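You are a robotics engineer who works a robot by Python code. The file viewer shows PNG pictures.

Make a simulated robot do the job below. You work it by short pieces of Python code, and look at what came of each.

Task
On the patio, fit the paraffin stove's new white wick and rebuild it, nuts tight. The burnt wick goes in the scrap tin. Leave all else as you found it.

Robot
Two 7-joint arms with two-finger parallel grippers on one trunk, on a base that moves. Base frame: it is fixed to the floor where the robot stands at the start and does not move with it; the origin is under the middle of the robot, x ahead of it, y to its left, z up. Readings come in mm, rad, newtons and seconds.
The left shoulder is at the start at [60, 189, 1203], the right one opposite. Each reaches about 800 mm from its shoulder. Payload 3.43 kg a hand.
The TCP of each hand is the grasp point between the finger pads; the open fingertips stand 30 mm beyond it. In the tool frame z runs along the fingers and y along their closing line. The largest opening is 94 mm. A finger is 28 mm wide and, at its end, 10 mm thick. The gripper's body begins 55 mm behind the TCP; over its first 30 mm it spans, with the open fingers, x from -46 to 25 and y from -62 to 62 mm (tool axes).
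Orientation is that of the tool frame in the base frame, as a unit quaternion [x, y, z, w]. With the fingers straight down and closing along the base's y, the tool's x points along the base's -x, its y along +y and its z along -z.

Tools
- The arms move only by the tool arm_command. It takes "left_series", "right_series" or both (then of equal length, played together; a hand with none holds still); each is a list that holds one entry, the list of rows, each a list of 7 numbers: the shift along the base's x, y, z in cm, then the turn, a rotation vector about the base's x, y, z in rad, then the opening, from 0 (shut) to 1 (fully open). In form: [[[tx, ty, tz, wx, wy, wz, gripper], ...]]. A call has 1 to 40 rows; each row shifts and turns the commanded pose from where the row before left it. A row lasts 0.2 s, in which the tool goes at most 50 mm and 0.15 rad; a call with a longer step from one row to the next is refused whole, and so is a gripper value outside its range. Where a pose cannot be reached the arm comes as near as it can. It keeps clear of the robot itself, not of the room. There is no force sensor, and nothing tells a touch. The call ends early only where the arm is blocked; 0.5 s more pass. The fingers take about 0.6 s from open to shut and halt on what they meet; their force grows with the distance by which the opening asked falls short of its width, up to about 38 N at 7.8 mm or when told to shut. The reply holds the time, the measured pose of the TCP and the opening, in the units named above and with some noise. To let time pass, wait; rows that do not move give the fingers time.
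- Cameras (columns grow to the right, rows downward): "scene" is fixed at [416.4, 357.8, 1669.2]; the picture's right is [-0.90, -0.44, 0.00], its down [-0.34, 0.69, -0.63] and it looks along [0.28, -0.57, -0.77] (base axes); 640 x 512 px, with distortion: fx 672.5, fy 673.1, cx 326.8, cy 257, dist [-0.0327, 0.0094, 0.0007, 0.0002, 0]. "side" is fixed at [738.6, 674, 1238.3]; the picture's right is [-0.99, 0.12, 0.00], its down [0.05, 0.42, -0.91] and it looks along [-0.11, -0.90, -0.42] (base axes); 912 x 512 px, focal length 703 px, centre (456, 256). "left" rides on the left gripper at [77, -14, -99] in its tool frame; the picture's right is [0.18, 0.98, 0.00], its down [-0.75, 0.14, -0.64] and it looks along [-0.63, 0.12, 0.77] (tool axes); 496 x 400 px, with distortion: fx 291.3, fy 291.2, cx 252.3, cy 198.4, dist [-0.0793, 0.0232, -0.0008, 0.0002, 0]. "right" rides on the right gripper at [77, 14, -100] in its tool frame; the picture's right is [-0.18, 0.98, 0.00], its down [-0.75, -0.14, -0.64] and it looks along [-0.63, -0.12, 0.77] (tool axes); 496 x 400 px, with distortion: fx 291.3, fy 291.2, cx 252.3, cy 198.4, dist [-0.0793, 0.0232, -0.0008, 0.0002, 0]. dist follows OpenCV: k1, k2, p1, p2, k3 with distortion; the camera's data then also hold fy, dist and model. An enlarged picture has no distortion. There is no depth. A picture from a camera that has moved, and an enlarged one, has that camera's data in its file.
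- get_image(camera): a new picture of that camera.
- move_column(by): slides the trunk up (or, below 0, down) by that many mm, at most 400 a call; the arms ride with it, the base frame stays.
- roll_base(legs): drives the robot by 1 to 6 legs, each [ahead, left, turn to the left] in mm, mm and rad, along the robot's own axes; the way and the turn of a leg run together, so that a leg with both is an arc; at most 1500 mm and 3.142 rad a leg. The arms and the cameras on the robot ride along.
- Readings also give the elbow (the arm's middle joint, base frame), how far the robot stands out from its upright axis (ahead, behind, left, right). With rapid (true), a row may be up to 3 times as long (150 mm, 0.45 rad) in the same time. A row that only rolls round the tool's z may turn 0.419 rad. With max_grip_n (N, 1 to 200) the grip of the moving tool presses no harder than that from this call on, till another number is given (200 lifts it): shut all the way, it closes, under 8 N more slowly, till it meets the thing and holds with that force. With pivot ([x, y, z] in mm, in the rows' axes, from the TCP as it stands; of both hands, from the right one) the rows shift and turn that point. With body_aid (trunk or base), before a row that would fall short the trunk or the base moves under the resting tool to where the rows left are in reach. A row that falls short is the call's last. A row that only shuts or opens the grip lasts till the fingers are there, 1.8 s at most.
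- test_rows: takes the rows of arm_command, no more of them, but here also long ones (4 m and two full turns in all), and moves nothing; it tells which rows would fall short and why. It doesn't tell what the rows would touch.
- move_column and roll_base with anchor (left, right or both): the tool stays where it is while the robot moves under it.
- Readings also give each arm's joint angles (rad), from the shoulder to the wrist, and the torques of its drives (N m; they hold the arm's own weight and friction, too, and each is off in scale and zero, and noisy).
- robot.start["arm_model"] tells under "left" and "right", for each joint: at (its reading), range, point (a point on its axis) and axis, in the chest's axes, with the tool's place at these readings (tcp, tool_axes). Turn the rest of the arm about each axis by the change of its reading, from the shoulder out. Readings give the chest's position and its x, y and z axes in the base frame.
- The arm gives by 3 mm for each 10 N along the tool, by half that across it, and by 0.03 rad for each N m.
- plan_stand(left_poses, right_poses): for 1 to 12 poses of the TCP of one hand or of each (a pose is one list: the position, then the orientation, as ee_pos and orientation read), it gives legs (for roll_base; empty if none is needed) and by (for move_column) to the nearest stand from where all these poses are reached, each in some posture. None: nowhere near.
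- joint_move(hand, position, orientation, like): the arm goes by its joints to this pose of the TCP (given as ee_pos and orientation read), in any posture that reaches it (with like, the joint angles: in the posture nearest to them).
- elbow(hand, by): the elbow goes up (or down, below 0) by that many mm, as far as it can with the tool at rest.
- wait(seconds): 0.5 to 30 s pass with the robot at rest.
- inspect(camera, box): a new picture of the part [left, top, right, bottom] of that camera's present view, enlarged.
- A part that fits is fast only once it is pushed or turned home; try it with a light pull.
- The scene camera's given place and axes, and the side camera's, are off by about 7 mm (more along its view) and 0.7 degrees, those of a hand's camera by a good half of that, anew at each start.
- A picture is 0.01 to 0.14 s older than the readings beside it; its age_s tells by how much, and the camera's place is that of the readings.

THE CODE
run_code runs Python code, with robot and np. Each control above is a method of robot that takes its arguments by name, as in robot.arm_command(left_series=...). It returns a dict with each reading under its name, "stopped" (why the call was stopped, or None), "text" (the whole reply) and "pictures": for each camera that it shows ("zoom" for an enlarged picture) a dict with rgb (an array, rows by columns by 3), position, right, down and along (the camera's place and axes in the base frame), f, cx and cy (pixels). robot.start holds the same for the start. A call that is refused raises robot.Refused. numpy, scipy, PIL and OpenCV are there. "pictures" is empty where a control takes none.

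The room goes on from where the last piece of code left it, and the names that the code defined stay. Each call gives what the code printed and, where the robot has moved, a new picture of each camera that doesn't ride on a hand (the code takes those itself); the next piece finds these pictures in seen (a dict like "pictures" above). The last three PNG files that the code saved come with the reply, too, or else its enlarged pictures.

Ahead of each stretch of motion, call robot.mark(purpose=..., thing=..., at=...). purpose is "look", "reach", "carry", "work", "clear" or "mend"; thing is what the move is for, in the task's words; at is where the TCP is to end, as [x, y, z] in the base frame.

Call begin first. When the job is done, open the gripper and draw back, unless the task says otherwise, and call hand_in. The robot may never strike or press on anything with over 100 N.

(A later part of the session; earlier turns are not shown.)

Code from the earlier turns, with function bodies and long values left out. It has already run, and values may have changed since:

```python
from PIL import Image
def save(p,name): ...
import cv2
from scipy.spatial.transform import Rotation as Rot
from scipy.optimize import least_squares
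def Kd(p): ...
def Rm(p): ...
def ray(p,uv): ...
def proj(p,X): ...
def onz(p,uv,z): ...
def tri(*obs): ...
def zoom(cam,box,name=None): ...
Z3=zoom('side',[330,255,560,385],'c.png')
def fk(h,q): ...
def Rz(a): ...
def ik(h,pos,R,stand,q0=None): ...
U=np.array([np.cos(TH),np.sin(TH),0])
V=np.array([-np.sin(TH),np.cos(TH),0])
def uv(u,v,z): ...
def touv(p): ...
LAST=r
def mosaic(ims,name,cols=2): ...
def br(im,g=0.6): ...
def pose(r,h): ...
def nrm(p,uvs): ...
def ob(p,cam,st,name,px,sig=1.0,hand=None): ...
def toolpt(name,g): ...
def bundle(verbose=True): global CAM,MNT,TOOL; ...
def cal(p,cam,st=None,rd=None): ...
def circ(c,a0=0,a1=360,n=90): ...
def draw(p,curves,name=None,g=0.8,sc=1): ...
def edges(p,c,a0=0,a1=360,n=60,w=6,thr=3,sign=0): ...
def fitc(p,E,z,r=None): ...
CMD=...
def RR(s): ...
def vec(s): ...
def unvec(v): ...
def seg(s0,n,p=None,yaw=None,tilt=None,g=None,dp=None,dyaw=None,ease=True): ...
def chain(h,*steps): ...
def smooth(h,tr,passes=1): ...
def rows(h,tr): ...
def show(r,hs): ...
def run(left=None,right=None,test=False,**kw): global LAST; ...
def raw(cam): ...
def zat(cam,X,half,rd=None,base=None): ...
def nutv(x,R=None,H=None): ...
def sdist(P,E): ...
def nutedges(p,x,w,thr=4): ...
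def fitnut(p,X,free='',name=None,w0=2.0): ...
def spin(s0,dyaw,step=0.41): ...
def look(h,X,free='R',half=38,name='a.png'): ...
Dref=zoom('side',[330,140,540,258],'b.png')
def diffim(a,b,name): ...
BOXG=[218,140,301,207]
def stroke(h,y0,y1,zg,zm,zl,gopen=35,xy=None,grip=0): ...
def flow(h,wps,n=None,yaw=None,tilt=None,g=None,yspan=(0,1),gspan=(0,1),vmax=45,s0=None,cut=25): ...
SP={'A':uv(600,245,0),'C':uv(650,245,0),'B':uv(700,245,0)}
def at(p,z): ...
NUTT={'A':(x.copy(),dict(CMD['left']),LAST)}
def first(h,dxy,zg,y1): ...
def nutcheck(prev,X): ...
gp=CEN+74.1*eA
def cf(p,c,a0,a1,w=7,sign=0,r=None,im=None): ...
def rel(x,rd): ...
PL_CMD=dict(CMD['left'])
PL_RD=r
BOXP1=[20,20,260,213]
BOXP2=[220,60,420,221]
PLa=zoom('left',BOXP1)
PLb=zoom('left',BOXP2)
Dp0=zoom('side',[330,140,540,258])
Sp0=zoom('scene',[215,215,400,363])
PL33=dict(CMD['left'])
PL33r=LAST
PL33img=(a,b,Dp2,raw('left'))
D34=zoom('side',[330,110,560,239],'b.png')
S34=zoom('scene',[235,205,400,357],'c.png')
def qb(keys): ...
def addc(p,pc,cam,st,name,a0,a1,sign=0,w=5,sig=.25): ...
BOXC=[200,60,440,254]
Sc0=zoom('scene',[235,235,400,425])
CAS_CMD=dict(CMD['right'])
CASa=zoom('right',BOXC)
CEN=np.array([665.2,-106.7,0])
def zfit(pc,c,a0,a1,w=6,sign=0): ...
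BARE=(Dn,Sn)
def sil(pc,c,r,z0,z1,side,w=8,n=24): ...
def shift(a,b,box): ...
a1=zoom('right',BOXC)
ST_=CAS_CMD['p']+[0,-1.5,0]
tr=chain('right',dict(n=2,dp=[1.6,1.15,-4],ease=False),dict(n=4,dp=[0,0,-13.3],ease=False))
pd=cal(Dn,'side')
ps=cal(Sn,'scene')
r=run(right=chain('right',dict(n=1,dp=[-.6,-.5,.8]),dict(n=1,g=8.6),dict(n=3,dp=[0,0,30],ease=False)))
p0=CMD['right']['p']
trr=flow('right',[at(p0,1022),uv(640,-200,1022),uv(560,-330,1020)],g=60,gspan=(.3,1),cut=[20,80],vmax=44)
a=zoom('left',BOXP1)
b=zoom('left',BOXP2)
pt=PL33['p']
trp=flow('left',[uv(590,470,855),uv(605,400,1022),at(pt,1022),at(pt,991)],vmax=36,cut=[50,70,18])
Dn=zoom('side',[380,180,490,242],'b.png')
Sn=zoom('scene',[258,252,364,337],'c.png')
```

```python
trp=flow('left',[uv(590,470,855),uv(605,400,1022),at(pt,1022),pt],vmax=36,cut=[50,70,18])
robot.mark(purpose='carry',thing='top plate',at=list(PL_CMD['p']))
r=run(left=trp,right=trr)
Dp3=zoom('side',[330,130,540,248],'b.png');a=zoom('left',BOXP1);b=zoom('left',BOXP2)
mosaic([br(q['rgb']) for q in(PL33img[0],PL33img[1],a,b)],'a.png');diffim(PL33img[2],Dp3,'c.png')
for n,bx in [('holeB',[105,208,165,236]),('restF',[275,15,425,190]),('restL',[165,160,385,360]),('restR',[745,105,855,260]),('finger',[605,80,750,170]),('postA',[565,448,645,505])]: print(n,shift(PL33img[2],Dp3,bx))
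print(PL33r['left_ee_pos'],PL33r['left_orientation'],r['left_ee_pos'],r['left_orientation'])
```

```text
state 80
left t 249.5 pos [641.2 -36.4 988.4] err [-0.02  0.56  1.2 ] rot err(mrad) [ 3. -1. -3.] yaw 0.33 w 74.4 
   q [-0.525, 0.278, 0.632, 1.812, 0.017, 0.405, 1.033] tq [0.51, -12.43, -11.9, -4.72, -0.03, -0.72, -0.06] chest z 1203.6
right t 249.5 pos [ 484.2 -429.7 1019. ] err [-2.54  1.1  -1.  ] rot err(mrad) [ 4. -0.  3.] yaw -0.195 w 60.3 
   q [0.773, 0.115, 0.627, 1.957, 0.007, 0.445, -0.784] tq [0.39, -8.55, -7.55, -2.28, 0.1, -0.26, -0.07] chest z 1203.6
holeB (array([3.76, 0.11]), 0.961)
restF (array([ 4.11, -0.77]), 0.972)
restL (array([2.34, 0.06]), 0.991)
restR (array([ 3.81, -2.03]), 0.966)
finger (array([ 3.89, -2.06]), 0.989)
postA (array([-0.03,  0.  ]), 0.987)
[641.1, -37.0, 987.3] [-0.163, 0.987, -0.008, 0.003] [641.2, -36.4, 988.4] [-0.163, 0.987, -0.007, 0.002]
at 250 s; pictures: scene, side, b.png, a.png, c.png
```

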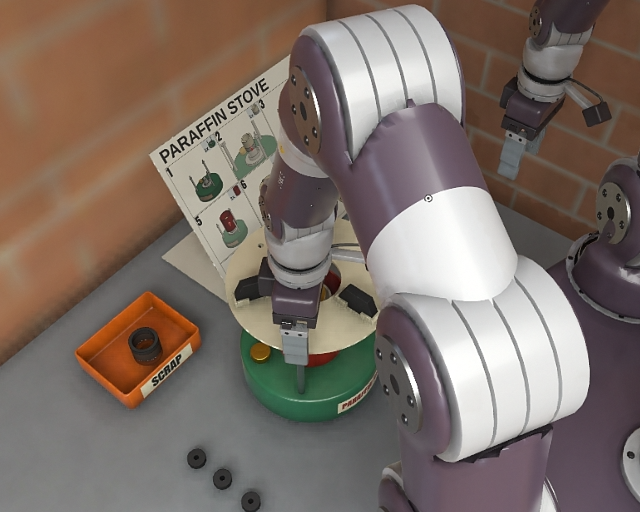

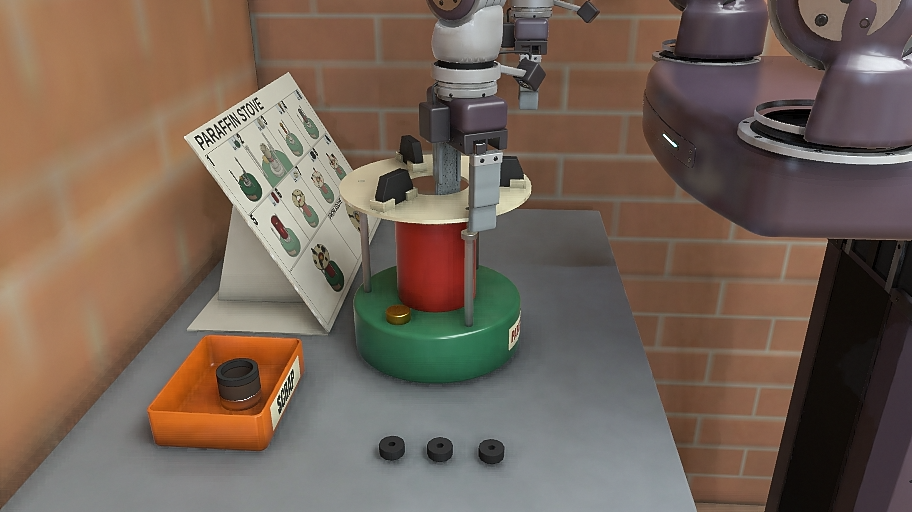

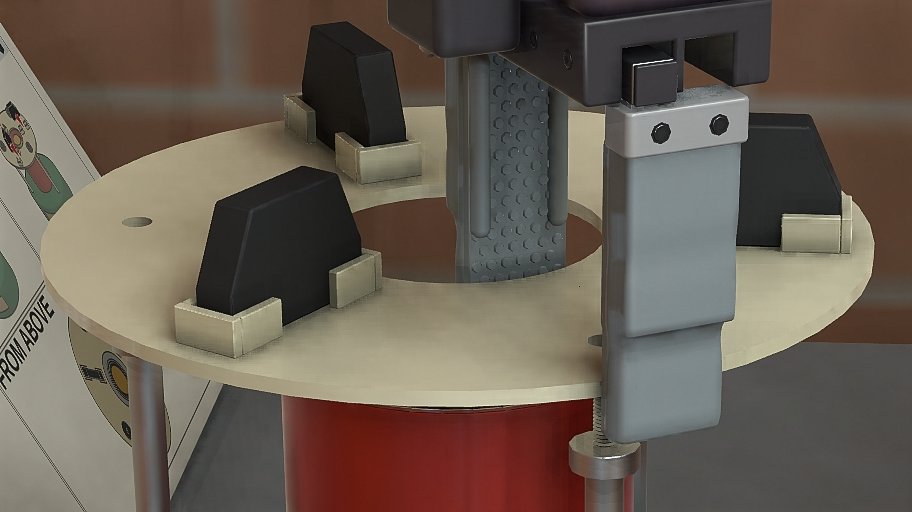

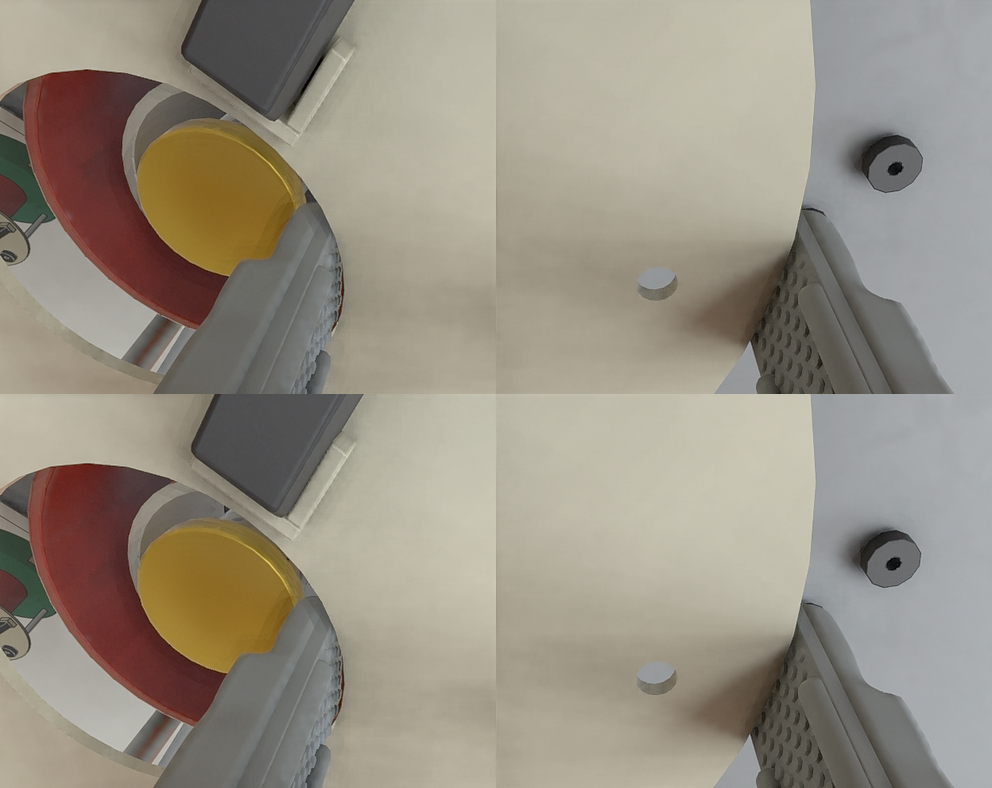

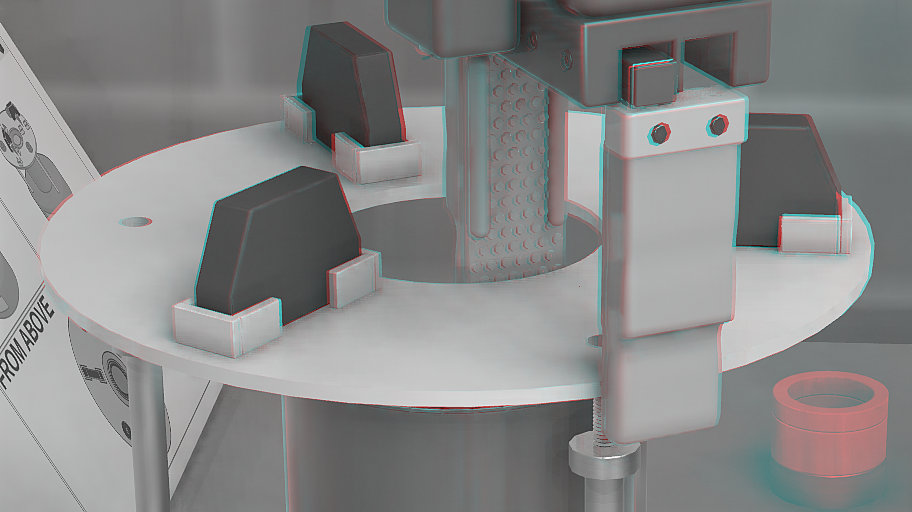

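```python
Sp=zoom('scene',[215,205,400,353],'c.png');ps=cal(Sp,'scene');pd=cal(Dp3,'side')
sd=cal(D34,'side');ss=cal(S34,'scene')
STUD={}
for k,a_,b_ in [('A',(260.5,456.5),(553,433.5)),('B',(127.5,159.5),(126.5,328)),('C',(499,202),(577.5,259))]:
    STUD[k],e=tri((ss,a_),(sd,b_));print(k,STUD[k],e)
print('stud centre',np.mean(list(STUD.values()),0))
im=br(Sp['rgb']);x,res,k,E=cf(ps,np.r_[CEN[:2],970.8,112],-50,75,im=im,w=8);print('rim scene',x,res)
cs=[circ(np.r_[STUD[k][:2],970.8,4],n=16) for k in 'ABC']+[circ(np.r_[np.mean(list(STUD.values()),0)[:2],970.8,112],n=180)]
draw(ps,cs,'c.png',sc=2);draw(pd,cs,'b.png',sc=1.5);
```

```text
A [636.83 -23.71 958.56] [0.0, 0.0]
B [ 751.74 -123.73  959.43] [0.2, 0.2]
C [ 607.9  -173.52  958.77] [0.2, 0.2]
stud centre [ 665.49 -106.99  958.92]
rim scene [ 660.33 -110.84  970.8   117.73] 0.14
at 250 s; pictures: c.png, b.png
```

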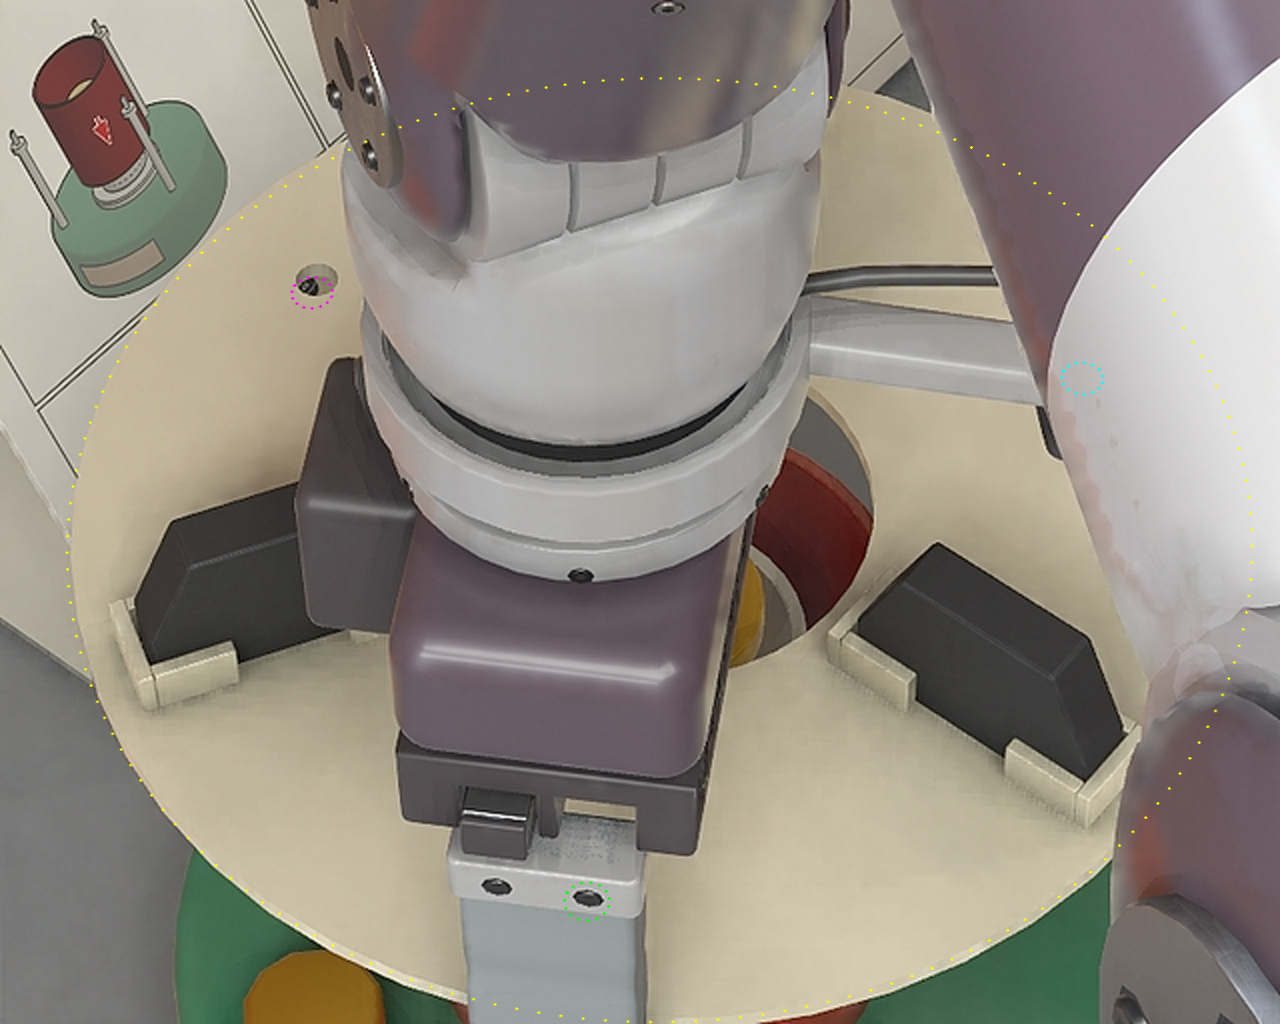

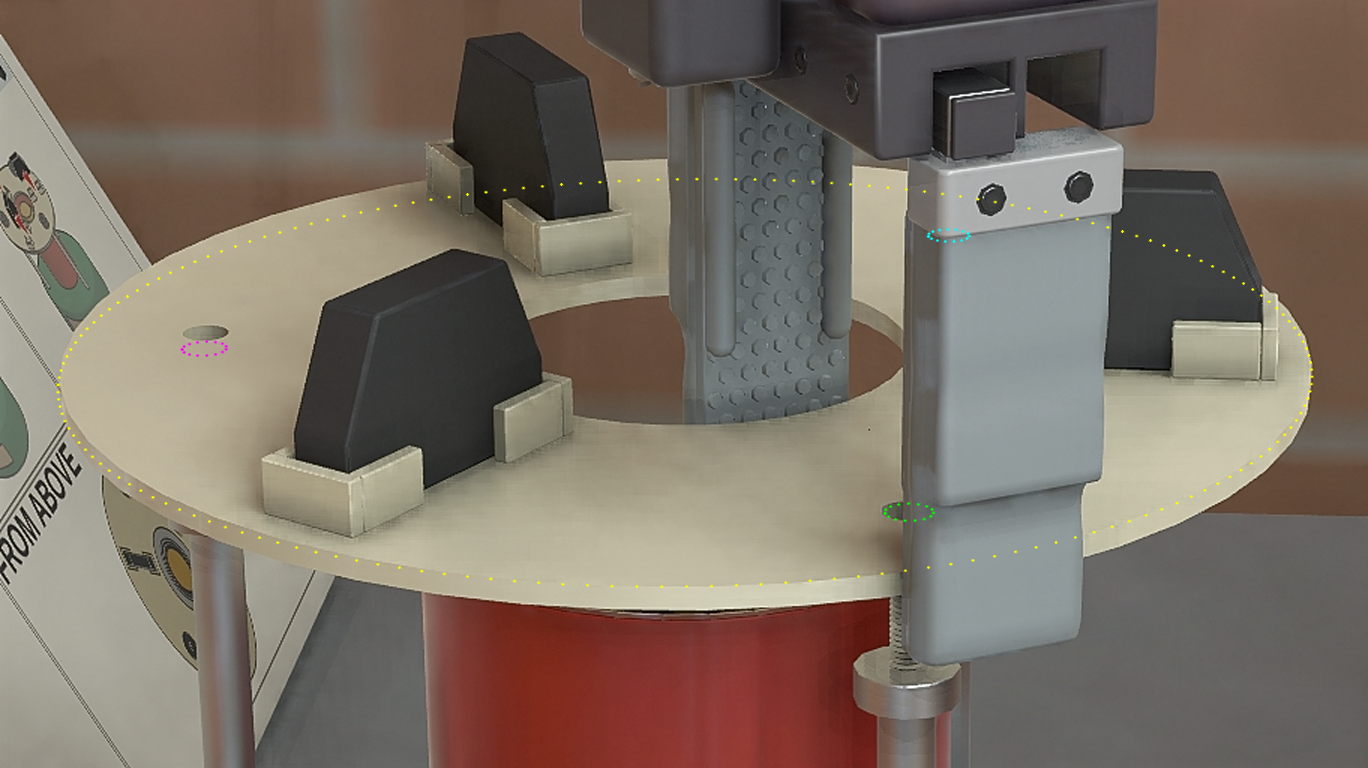

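```python
hB,e=tri((ps,(158,139.75)),(pd,(137,221.5)));print('holeB',hB,e,hB-STUD['B'])
rd=pose(LAST,'left');pb=cal(b,'left',rd=rd)
hA,e=tri((pb,(160.5,283.5)),(pd,(603,340.5)));print('holeA',hA,e,hA-STUD['A'])
# rim in the scene picture, at its true height on the left/near side
for z in [970.8,971.5]:
    E=edges(ps,np.r_[CEN[:2],z,112],-35,70,w=8);print(z,fitc(ps,E,z,112))
# rim's outline left and right in the side picture
print([sil(pd,[665.49,-106.99],112,969,971,s,w=6,n=5)[:2] for s in(-1,1)])
print(PL_RD['left_ee_pos'],PL_RD['left_orientation'],PL_CMD)
```

```text
holeB [ 751.28 -125.12  973.3 ] [0.0, 0.0] [-0.46 -1.4  13.86]
holeA [637.55 -23.86 970.94] [0.1, 0.1] [ 0.72 -0.15 12.38]
970.8 (array([ 667.1, -108.2,  970.8,  112. ]), 0.8, 58)
971.5 (array([ 666.49, -108.32,  971.5 ,  112.  ]), 0.84, 58)
[(0.53, 0.32), (-0.16, 0.0)]
[640.6, -36.8, 964.8] [-0.163, 0.987, 0.002, -0.001] {'p': array([641.22, -36.96, 964.2 ]), 'yaw': 0.32986722862692847, 'tilt': array([0., 0., 0.]), 'g': 0.0}
at 250 s; pictures: none, as the robot has not moved
```

```python
def match(pa,pb,box,z,dz,m=10):
    x0,y0,x1,y1=box;c=np.array([(x0+x1-1)/2,(y0+y1-1)/2]);X=onz(pa,c,z);g=proj(pb,X+[0,0,dz])[0]
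    A=pa['rgb'].mean(2).astype(np.float32);B=pb['rgb'].mean(2).astype(np.float32);T=A[y0:y1,x0:x1]
    ox,oy=int(round(x0+g[0]-c[0]))-m,int(round(y0+g[1]-c[1]))-m;I=B[oy:oy+y1-y0+2*m,ox:ox+x1-x0+2*m]
    cc=cv2.matchTemplate(I,T,cv2.TM_CCOEFF_NORMED);j,i=np.unravel_index(cc.argmax(),cc.shape)
    sub=lambda v,k:k+(.5*(v[k-1]-v[k+1])/(v[k-1]-2*v[k]+v[k+1]) if 0<k<len(v)-1 else 0)
    return X,c+[ox+sub(cc[j],i)-x0,oy+sub(cc[:,i],j)-y0],float(cc.max())
q0d=cal(Dp0,'side');q0s=cal(Sp0,'scene')
BD=[([176,360,292,410],952),([340,312,388,358],952),([352,194,426,230],952),([279,148,318,190],952),([784,262,852,298],952),([645,165,728,196],1012.7)]
BS=[([56,322,126,362],952),([408,322,452,362],952),([498,392,568,420],952),([232,438,312,462],1012.7)]
im=draw(q0s,[]);im2=draw(q0d,[])
for bx,z in BS: cv2.rectangle(im,bx[:2],bx[2:],(0,255,0))
for bx,z in BD: cv2.rectangle(im2,bx[:2],bx[2:],(0,255,0))
mosaic([im2,im],'a.png')
def platefit(pd,ps,dz,verbose=True):
    M=[(pd,)+match(q0d,pd,bx,z,dz) for bx,z in BD]+[(ps,)+match(q0s,ps,bx,z,dz) for bx,z in BS]
    o=PL_CMD['p']
    f=lambda v:np.concatenate([(proj(p,o+v[:3]+Rot.from_rotvec(v[3:]*1e-3).apply(X-o))[0]-px)*(q>.8) for p,X,px,q in M])
    s=least_squares(f,[0,0,dz,0,0,0],loss='soft_l1',f_scale=.4);v=s.x
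    print('move',v,'res',s.fun.round(1),[round(m[3],2) for m in M])
    for k in 'ABC': X=at(STUD[k],947.6);print(k,o+v[:3]+Rot.from_rotvec(v[3:]*1e-3).apply(X-o)-X)
    return v
v=platefit(pd,ps,24)
```

```text
move [ -0.26  -0.43  23.37 -17.89  -5.3   -3.  ] res [ 0.8 -0.9  0.8 -0.2 -0.1 -0.2 -0.3  0.2  0.1  0.3 -0.7  0.2  0.3  0.3  0.2  0.5 -8.7 -5.  -0.3 -0.1] [0.9, 0.85, 0.85, 0.91, 0.84, 0.91, 0.97, 0.97, 0.86, 0.9]
A [-0.13 -0.72 23.11]
B [-0.44 -1.04 25.51]
C [-0.59 -0.61 25.64]
at 250 s; pictures: a.png
```

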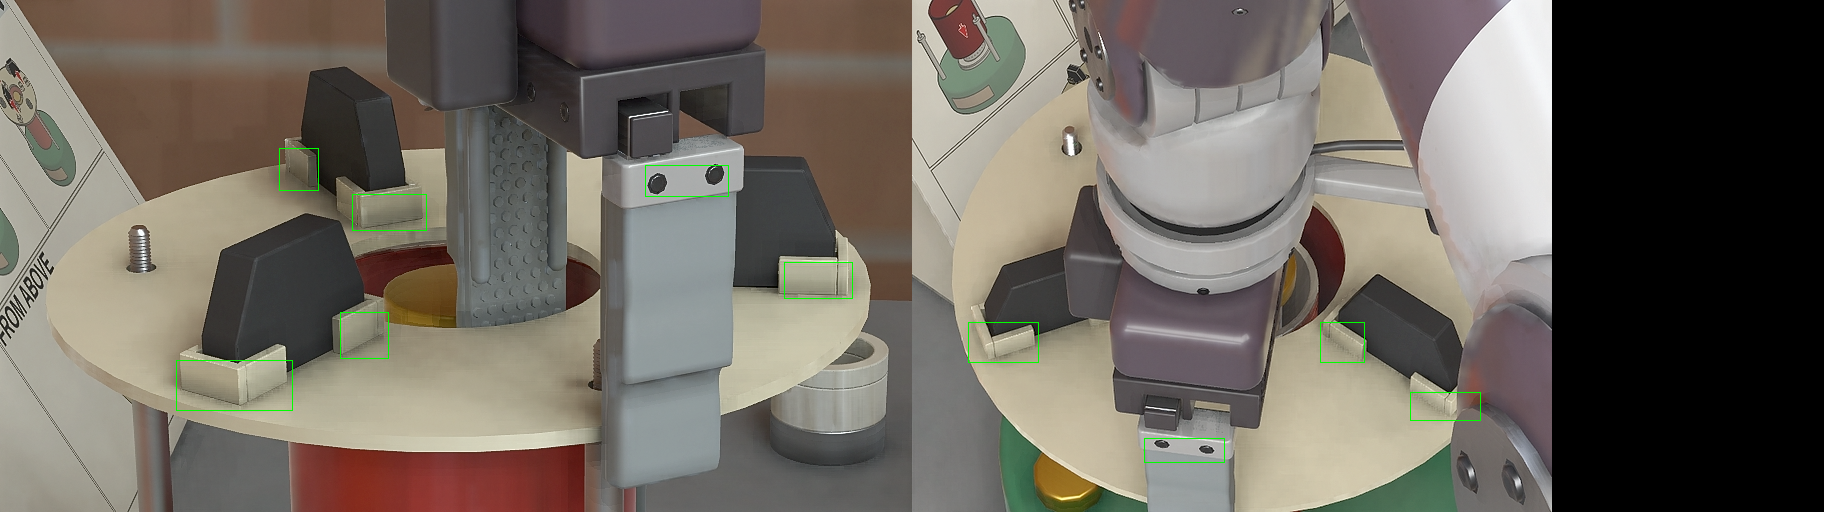

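```python
tr=chain('left',dict(n=2,dp=[.26,.43,-3],tilt=[.001,0,0],dyaw=.003,ease=False),dict(n=4,dp=[0,0,-9],ease=False))
r=run(left=tr)
Dp4=zoom('side',[330,135,540,253],'b.png');Sp4=zoom('scene',[215,210,400,358],'c.png');a=zoom('left',BOXP1);b=zoom('left',BOXP2)
mosaic([br(q['rgb']) for q in(PLa,PLb,a,b)],'a.png')
v=platefit(cal(Dp4,'side'),cal(Sp4,'scene'),11.4)
```

```text
state 81
left t 251.0 pos [640.7 -37.2 975.4] err [-0.78 -0.67  0.2 ] rot err(mrad) [ 1.  0. -3.] yaw 0.333 w 74.2 
   q [-0.529, 0.316, 0.642, 1.787, -0.005, 0.394, 1.058] tq [0.38, -12.84, -11.76, -4.61, 0.03, -0.81, -0.1] chest z 1203.6
move [ 0.32 -0.09 10.6  -2.36  0.09 -2.47] res [ 0.6 -0.6  0.6 -0.4 -0.5 -0.1 -0.6  0.2  0.2  0.1 -1.2  0.5  0.   0.2  0.3  0.4  0.4  0.1 -1.1 -0.2] [0.94, 0.83, 0.89, 0.91, 0.85, 0.94, 0.97, 0.97, 0.91, 0.98]
A [ 0.35 -0.11 10.57]
B [ 0.11 -0.4  10.79]
C [-0.02 -0.04 10.92]
at 251 s; pictures: scene, side, b.png, c.png, a.png
```

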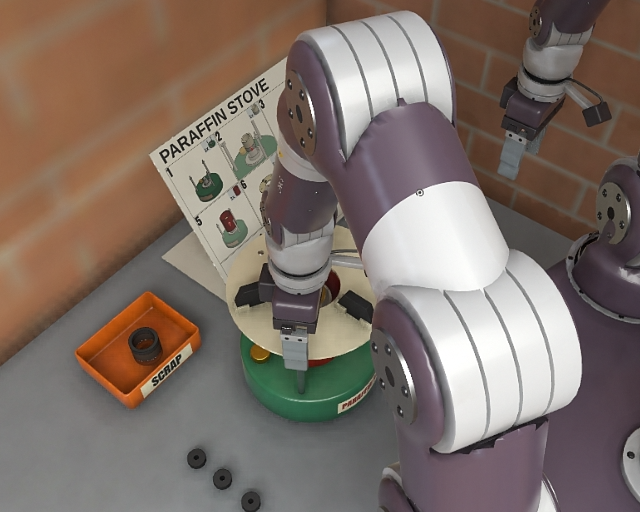

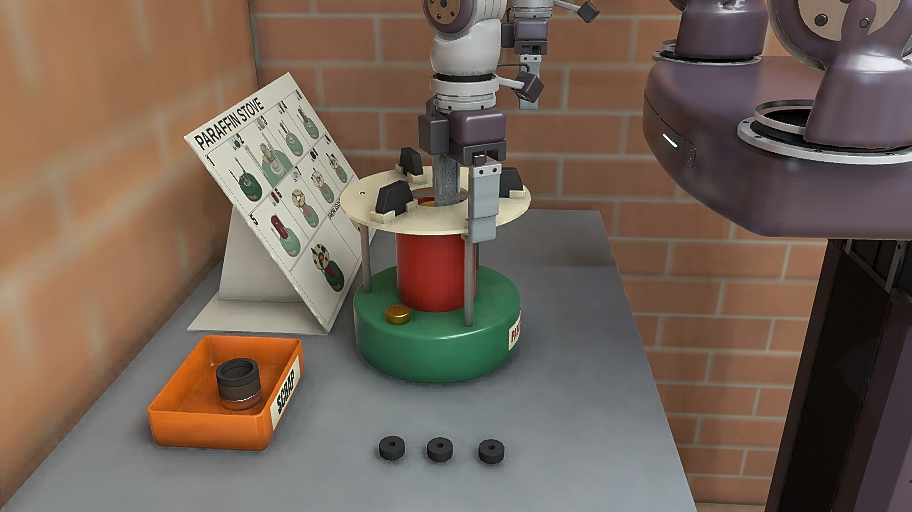

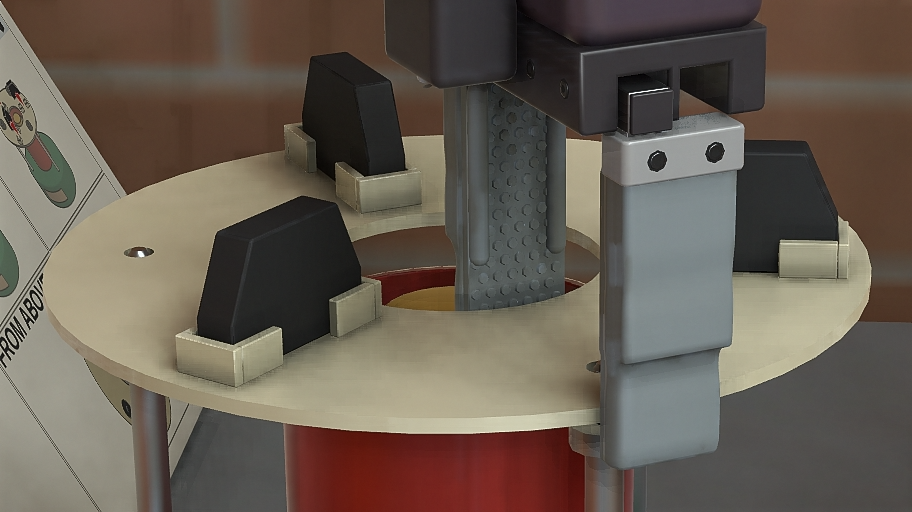

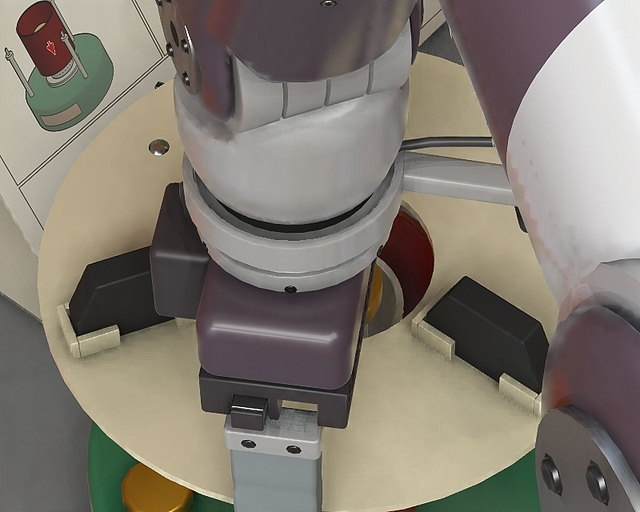

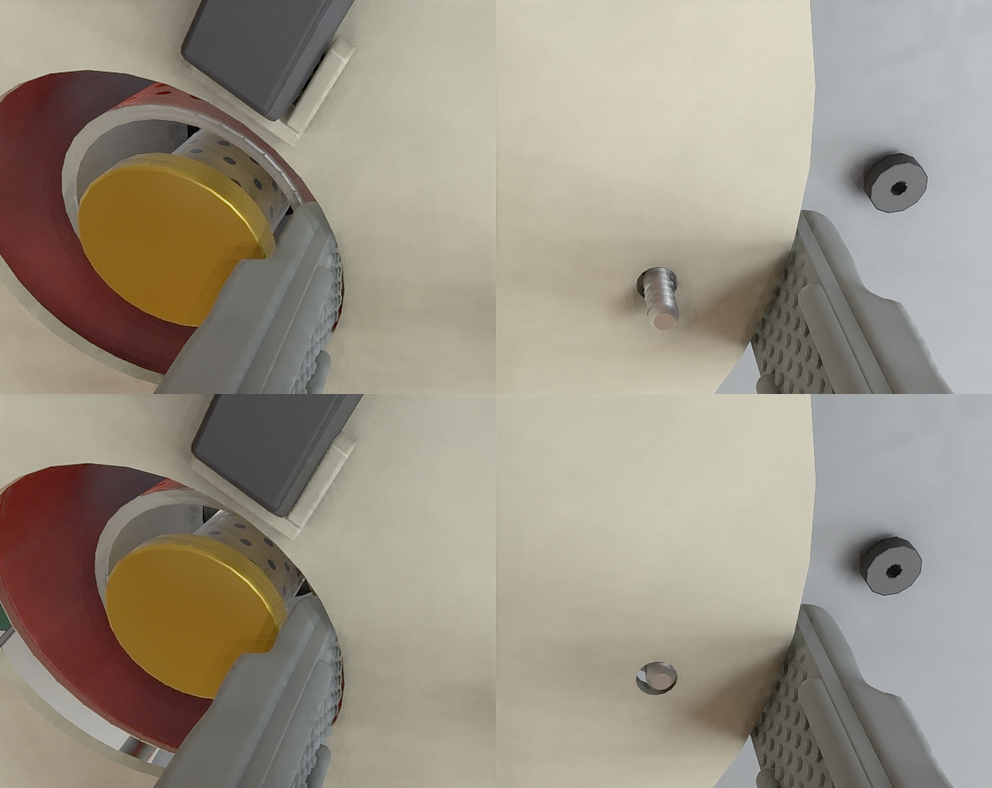

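```python
r=run(left=chain('left',dict(n=4,dp=[-.15,.35,-11.6],ease=False)))
Dp5=zoom('side',[330,140,540,258],'b.png');Sp5=zoom('scene',[215,215,400,363]);a=zoom('left',BOXP1);b=zoom('left',BOXP2)
mosaic([br(q['rgb']) for q in(PLa,PLb,a,b)],'a.png');diffim(Dp0,Dp5,'c.png')
v=platefit(cal(Dp5,'side'),cal(Sp5,'scene'),0)
```

```text
state 82
left t 252.1 pos [640.6 -35.8 964.9] err [-0.73  0.38  1.3 ] rot err(mrad) [ 3. -1. -3.] yaw 0.333 w 74.2 
   q [-0.527, 0.342, 0.656, 1.777, -0.009, 0.367, 1.059] tq [-0.12, -10.91, -10.96, -4.74, 0.0, -0.79, -0.06] chest z 1203.7
move [ 0.6   0.43  0.05 -2.03 -0.82 -1.95] res [ 0.9 -0.6  0.3 -0.2 -0.8 -0.1 -0.3  0.1  0.4  0.3 -0.8  0.2  0.1  0.4  0.4  0.   0.   0.  -0.7 -0.2] [0.91, 0.89, 0.85, 0.93, 0.89, 0.94, 0.97, 0.97, 0.63, 0.97]
A [0.64 0.4  0.02]
B [0.45 0.18 0.32]
C [0.35 0.46 0.3 ]
at 252 s; pictures: scene, side, b.png, a.png, c.png
```

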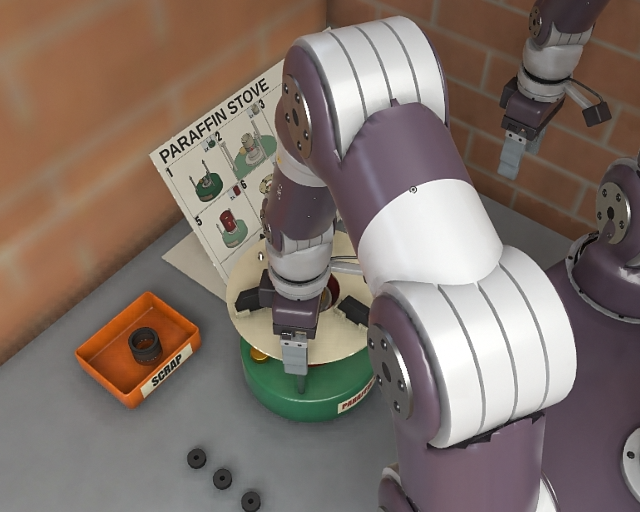

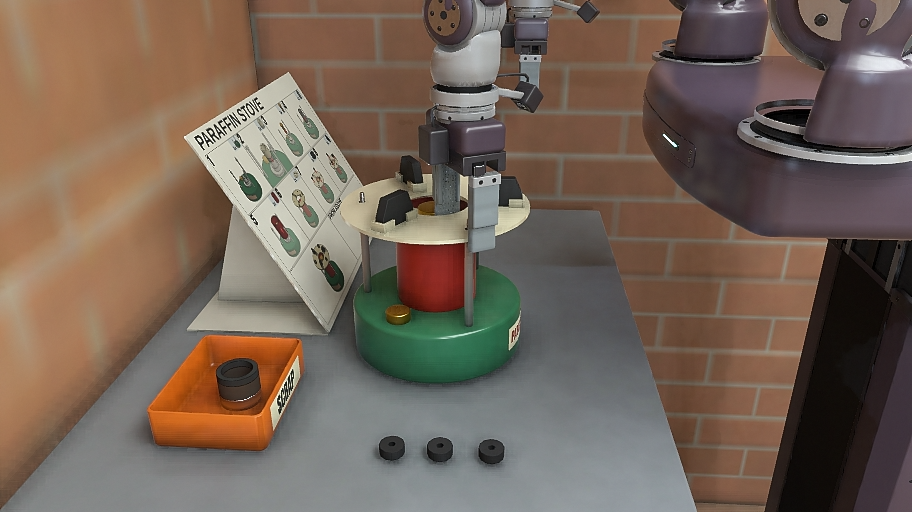

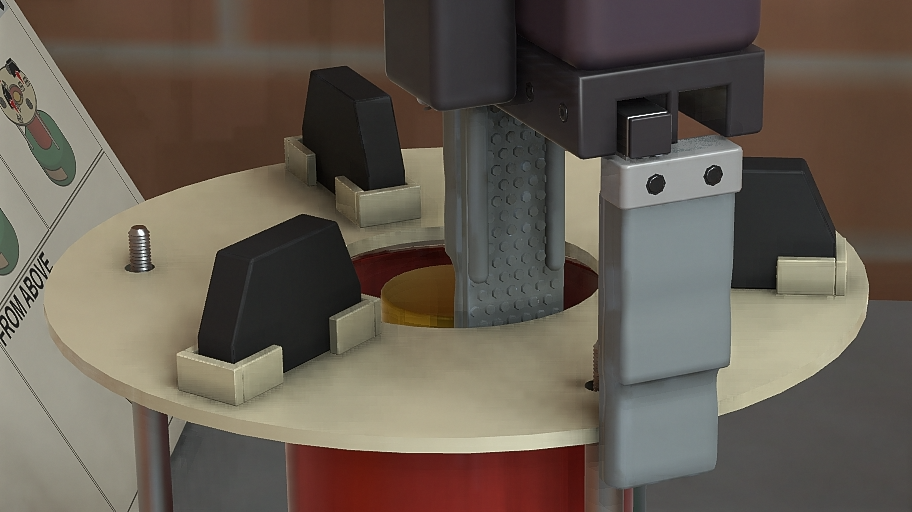

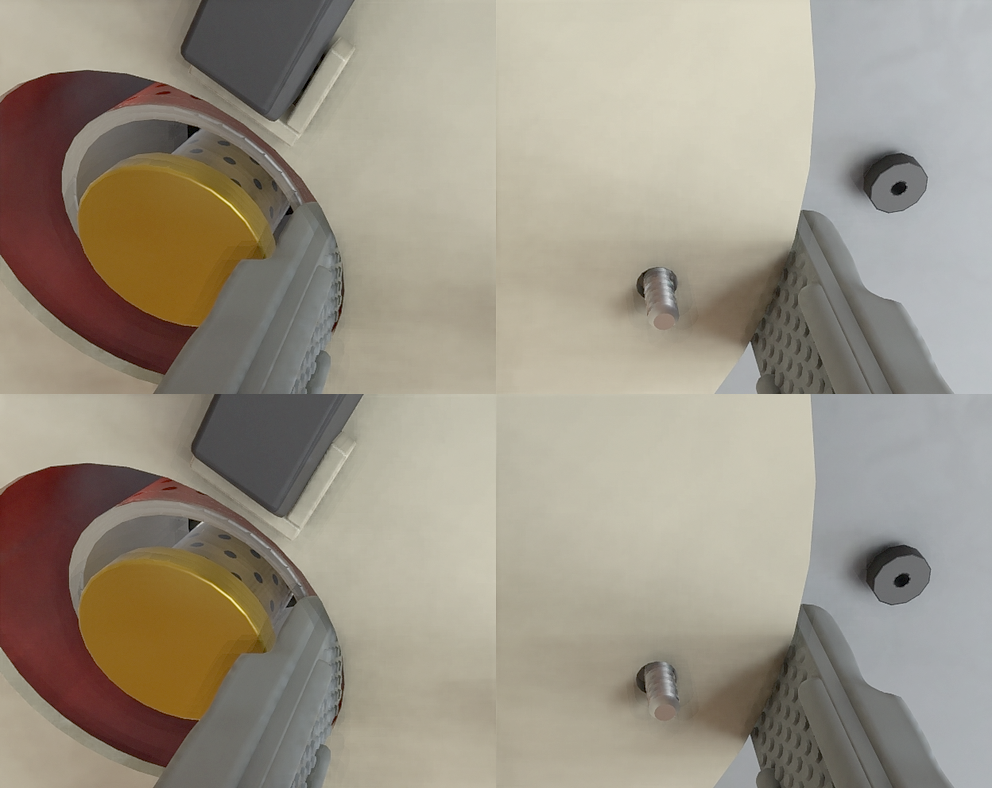

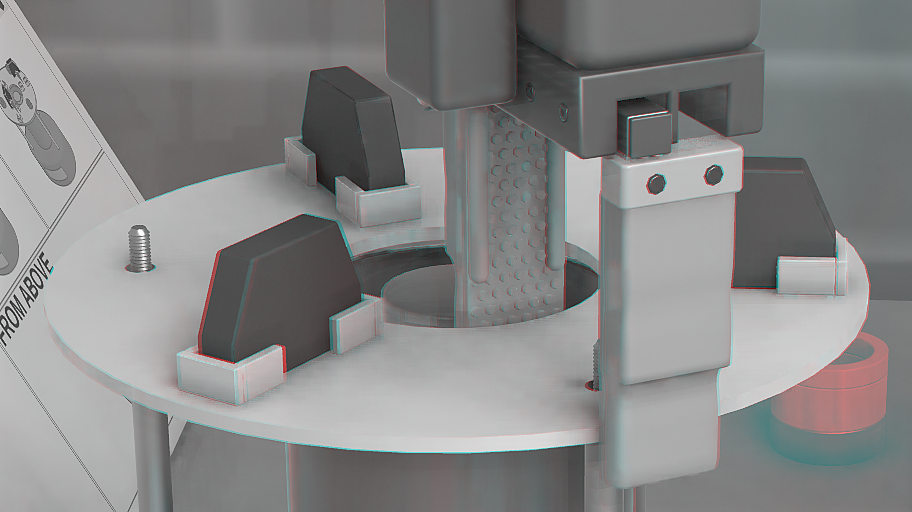

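```python
robot.mark(purpose='clear',thing='top plate',at=list(at(gp,1010)))
r=run(left=chain('left',dict(n=1,g=80),dict(n=3,dp=[0,0,28],ease=False)))
def tonut(k,z0=1032):
    x,c,rr=NUTT[k];p0=CMD['left']['p'];tp=c['p']+[-.3,0,0]
    return flow('left',[at(p0,z0),at(tp,z0),at(tp,813)],yaw=.174,tilt=[0,0,0],g=42,gspan=(.25,.6),yspan=(0,.85),cut=[18,70],vmax=44)
tr=tonut('B');print([np.r_[touv(t['p']),t['g']].round(0).tolist() for t in tr])
robot.mark(purpose='reach',thing='far nut',at=list(at(SP['B'],793)))
r=run(left=tr)
p,pc,x=look('left',np.r_[NUTT['B'][0][:2],773.6]);save(raw('left'),'b.png')
Dq=zoom('side',[330,140,540,258]);diffim(Dref,Dq,'c.png')
```

```text
state 83
left t 253.9 pos [642.8 -36.1 991.3] err [ 1.47  0.08 -0.3 ] rot err(mrad) [ 3. -1. -3.] yaw 0.333 w 80.4 
   q [-0.527, 0.279, 0.62, 1.805, -0.009, 0.438, 1.058] tq [0.48, -9.4, -9.4, -3.65, -0.13, -0.13, 0.0] chest z 1203.6
[[636.0, 87.0, 1002.0, 80.0], [638.0, 91.0, 1027.0, 80.0], [653.0, 129.0, 1032.0, 80.0], [669.0, 169.0, 1032.0, 71.0], [685.0, 209.0, 1027.0, 62.0], [697.0, 238.0, 1000.0, 53.0], [700.0, 245.0, 958.0, 44.0], [700.0, 245.0, 915.0, 42.0], [700.0, 245.0, 872.0, 42.0], [700.0, 245.0, 839.0, 42.0], [700.0, 245.0, 820.0, 42.0], [700.0, 245.0, 813.0, 42.0]]
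state 84
left t 256.7 pos [732.5 108.4 814.5] err [-1.09  1.48  1.5 ] rot err(mrad) [ 4.  4. -2.] yaw 0.174 w 41.8 
   q [-0.03, 0.826, 0.719, 1.436, -0.017, 0.164, 0.415] tq [0.36, -12.37, -8.0, -1.58, -0.06, -0.29, -0.08] chest z 1203.7
nut [732.67 109.98 773.6    0.44] {'R': np.float64(13.07), 'H': np.float64(10.0), 'res': 0.012, 'n': 170, 'deg': np.float64(24.9)} rel to TCP (base axes) [  0.17   1.58 -40.9 ] tool axes [-0.59  1.35 40.9 ]
at 257 s; pictures: scene, side, a.png, b.png, c.png
```

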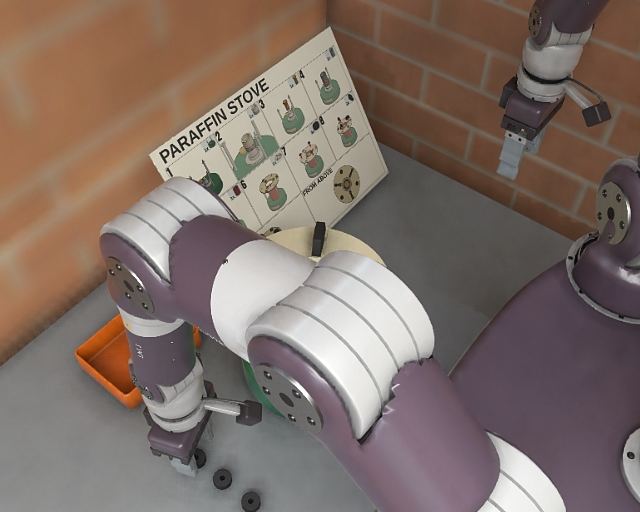

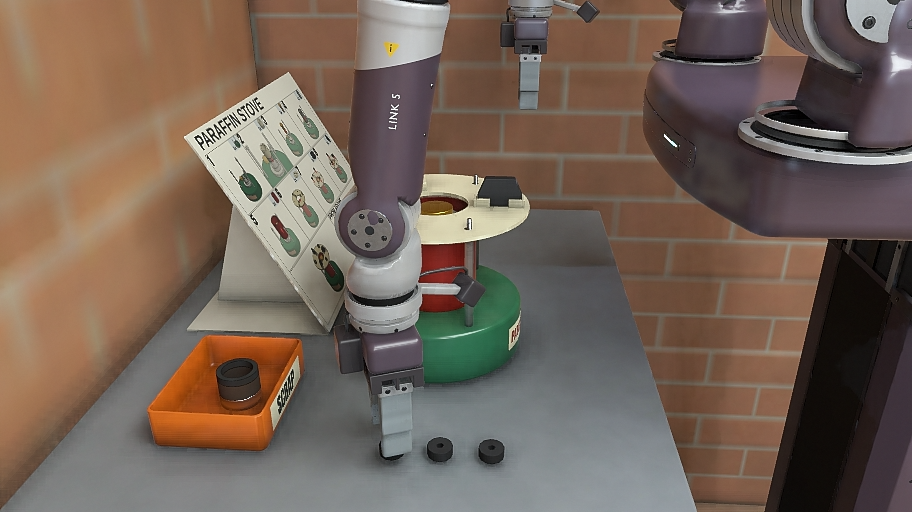

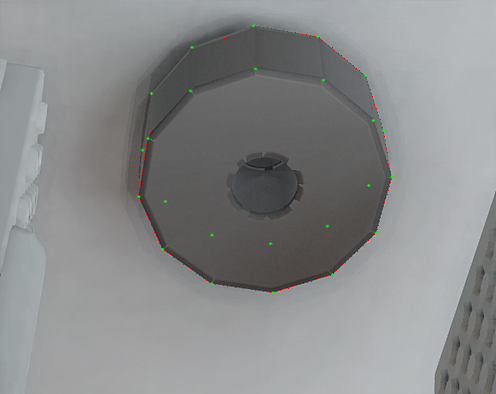

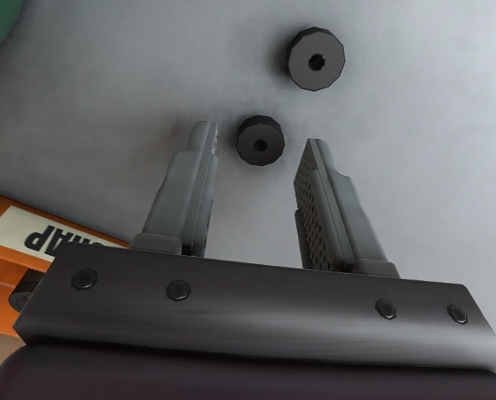

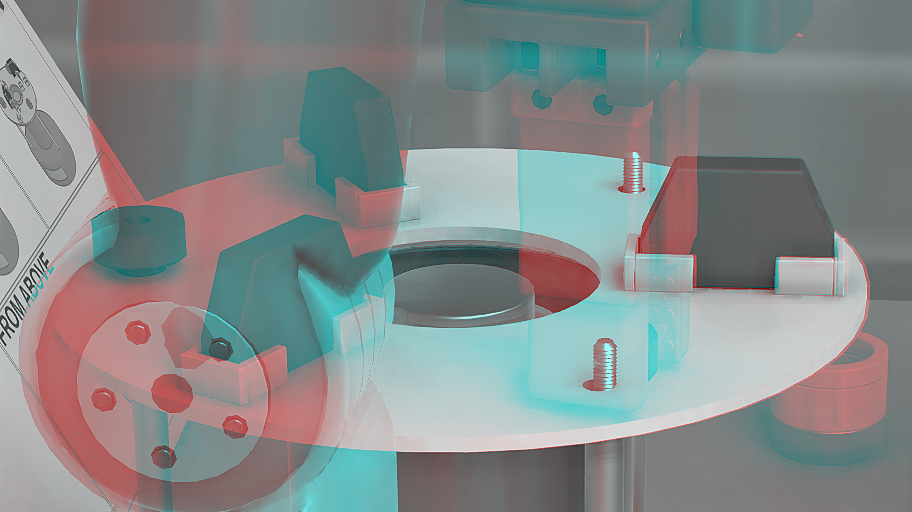

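```python
def nutrel(X):
    rd=pose(LAST,'left');p=zat('left',X,38);pc=cal(p,'left',rd=rd);x,i,im=fitnut(pc,X,'z');d=rel(x,rd);print('nut rel',d,i);return d,rd
def picknut(k):
    d,rd=nutrel(np.r_[NUTT[k][0][:2],773.6])
    dp=RR(CMD['left'])@(d-[0,0,19.4])
    r=run(left=chain('left',dict(n=3,dp=dp,g=34),dict(n=1,g=0)));assert 22<r['left_gripper_width']<26.5
    return zoom('left',BOXG)
def tostud(k,xy,yaw,z0=1030):
    p0=CMD['left']['p'];t1=seg(CMD['left'],1,dp=[0,0,16])
    return t1+flow('left',[at(p0,z0+4),at(xy,z0),at(xy,1010)],yaw=yaw,yspan=(.3,1),cut=[60,14],vmax=44,s0=t1[-1])
g0=picknut('B')
tr=tostud('B',[750.9,-123.6],2.16,1027);print([np.r_[touv(t['p']),100*t['yaw']].round(0).tolist() for t in tr])
t=robot.test_rows(left_series=[rows('left',tr)])['text'];print(t)
if t.startswith('every'):
    robot.mark(purpose='carry',thing='far nut',at=[751,-123.5,985])
    r=run(left=tr)
    g1=zoom('left',BOXG);Lr=raw('left');mosaic([br(g0['rgb'],.5),br(g1['rgb'],.5),Lr['rgb']],'a.png',3)
    Dn=zat('side',at(STUD['B'],970),32);save(Dn,'b.png');Sn=zat('scene',at(STUD['B'],970),32);Image.fromarray(br(Sn['rgb'])).save('c.png')
```

```text
nut rel [-0.24  1.27 40.27] {'R': np.float64(13.0), 'H': np.float64(10.0), 'res': 0.013, 'n': 180, 'deg': np.float64(24.9)}
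state 85
left t 258.2 pos [733.3 109.7 792.8] err [-0.3   1.49  0.67] rot err(mrad) [-2. -0. -2.] yaw 0.174 w 24.8 
   q [-0.021, 0.894, 0.721, 1.388, 0.023, 0.14, 0.367] tq [0.23, -12.17, -8.28, -1.92, -0.16, -0.16, -0.01] chest z 1203.6
[[699.0, 246.0, 808.0, 17.0], [699.0, 246.0, 814.0, 17.0], [699.0, 246.0, 830.0, 17.0], [699.0, 246.0, 856.0, 17.0], [699.0, 246.0, 882.0, 17.0], [699.0, 246.0, 908.0, 17.0], [699.0, 246.0, 933.0, 17.0], [699.0, 246.0, 959.0, 32.0], [700.0, 245.0, 985.0, 46.0], [702.0, 237.0, 1009.0, 60.0], [707.0, 218.0, 1025.0, 74.0], [714.0, 193.0, 1030.0, 88.0], [721.0, 169.0, 1030.0, 103.0], [727.0, 144.0, 1029.0, 117.0], [734.0, 119.0, 1029.0, 131.0], [741.0, 94.0, 1028.0, 145.0], [748.0, 69.0, 1028.0, 159.0], [755.0, 44.0, 1027.0, 173.0], [760.0, 25.0, 1025.0, 188.0], [761.0, 22.0, 1014.0, 202.0], [761.0, 22.0, 1010.0, 216.0]]
every row is in reach
state 86
left t 262.9 pos [ 750.9 -123.1 1010. ] err [0.  0.5 0. ] rot err(mrad) [0. 0. 1.] yaw 2.16 w 24.8 
   q [-0.513, 0.679, 0.37, 1.276, 0.0, 0.815, 2.869] tq [0.84, -13.37, -11.59, -4.96, 0.0, -0.16, -0.11] chest z 1203.6
at 263 s; pictures: scene, side, a.png, b.png, c.png
```

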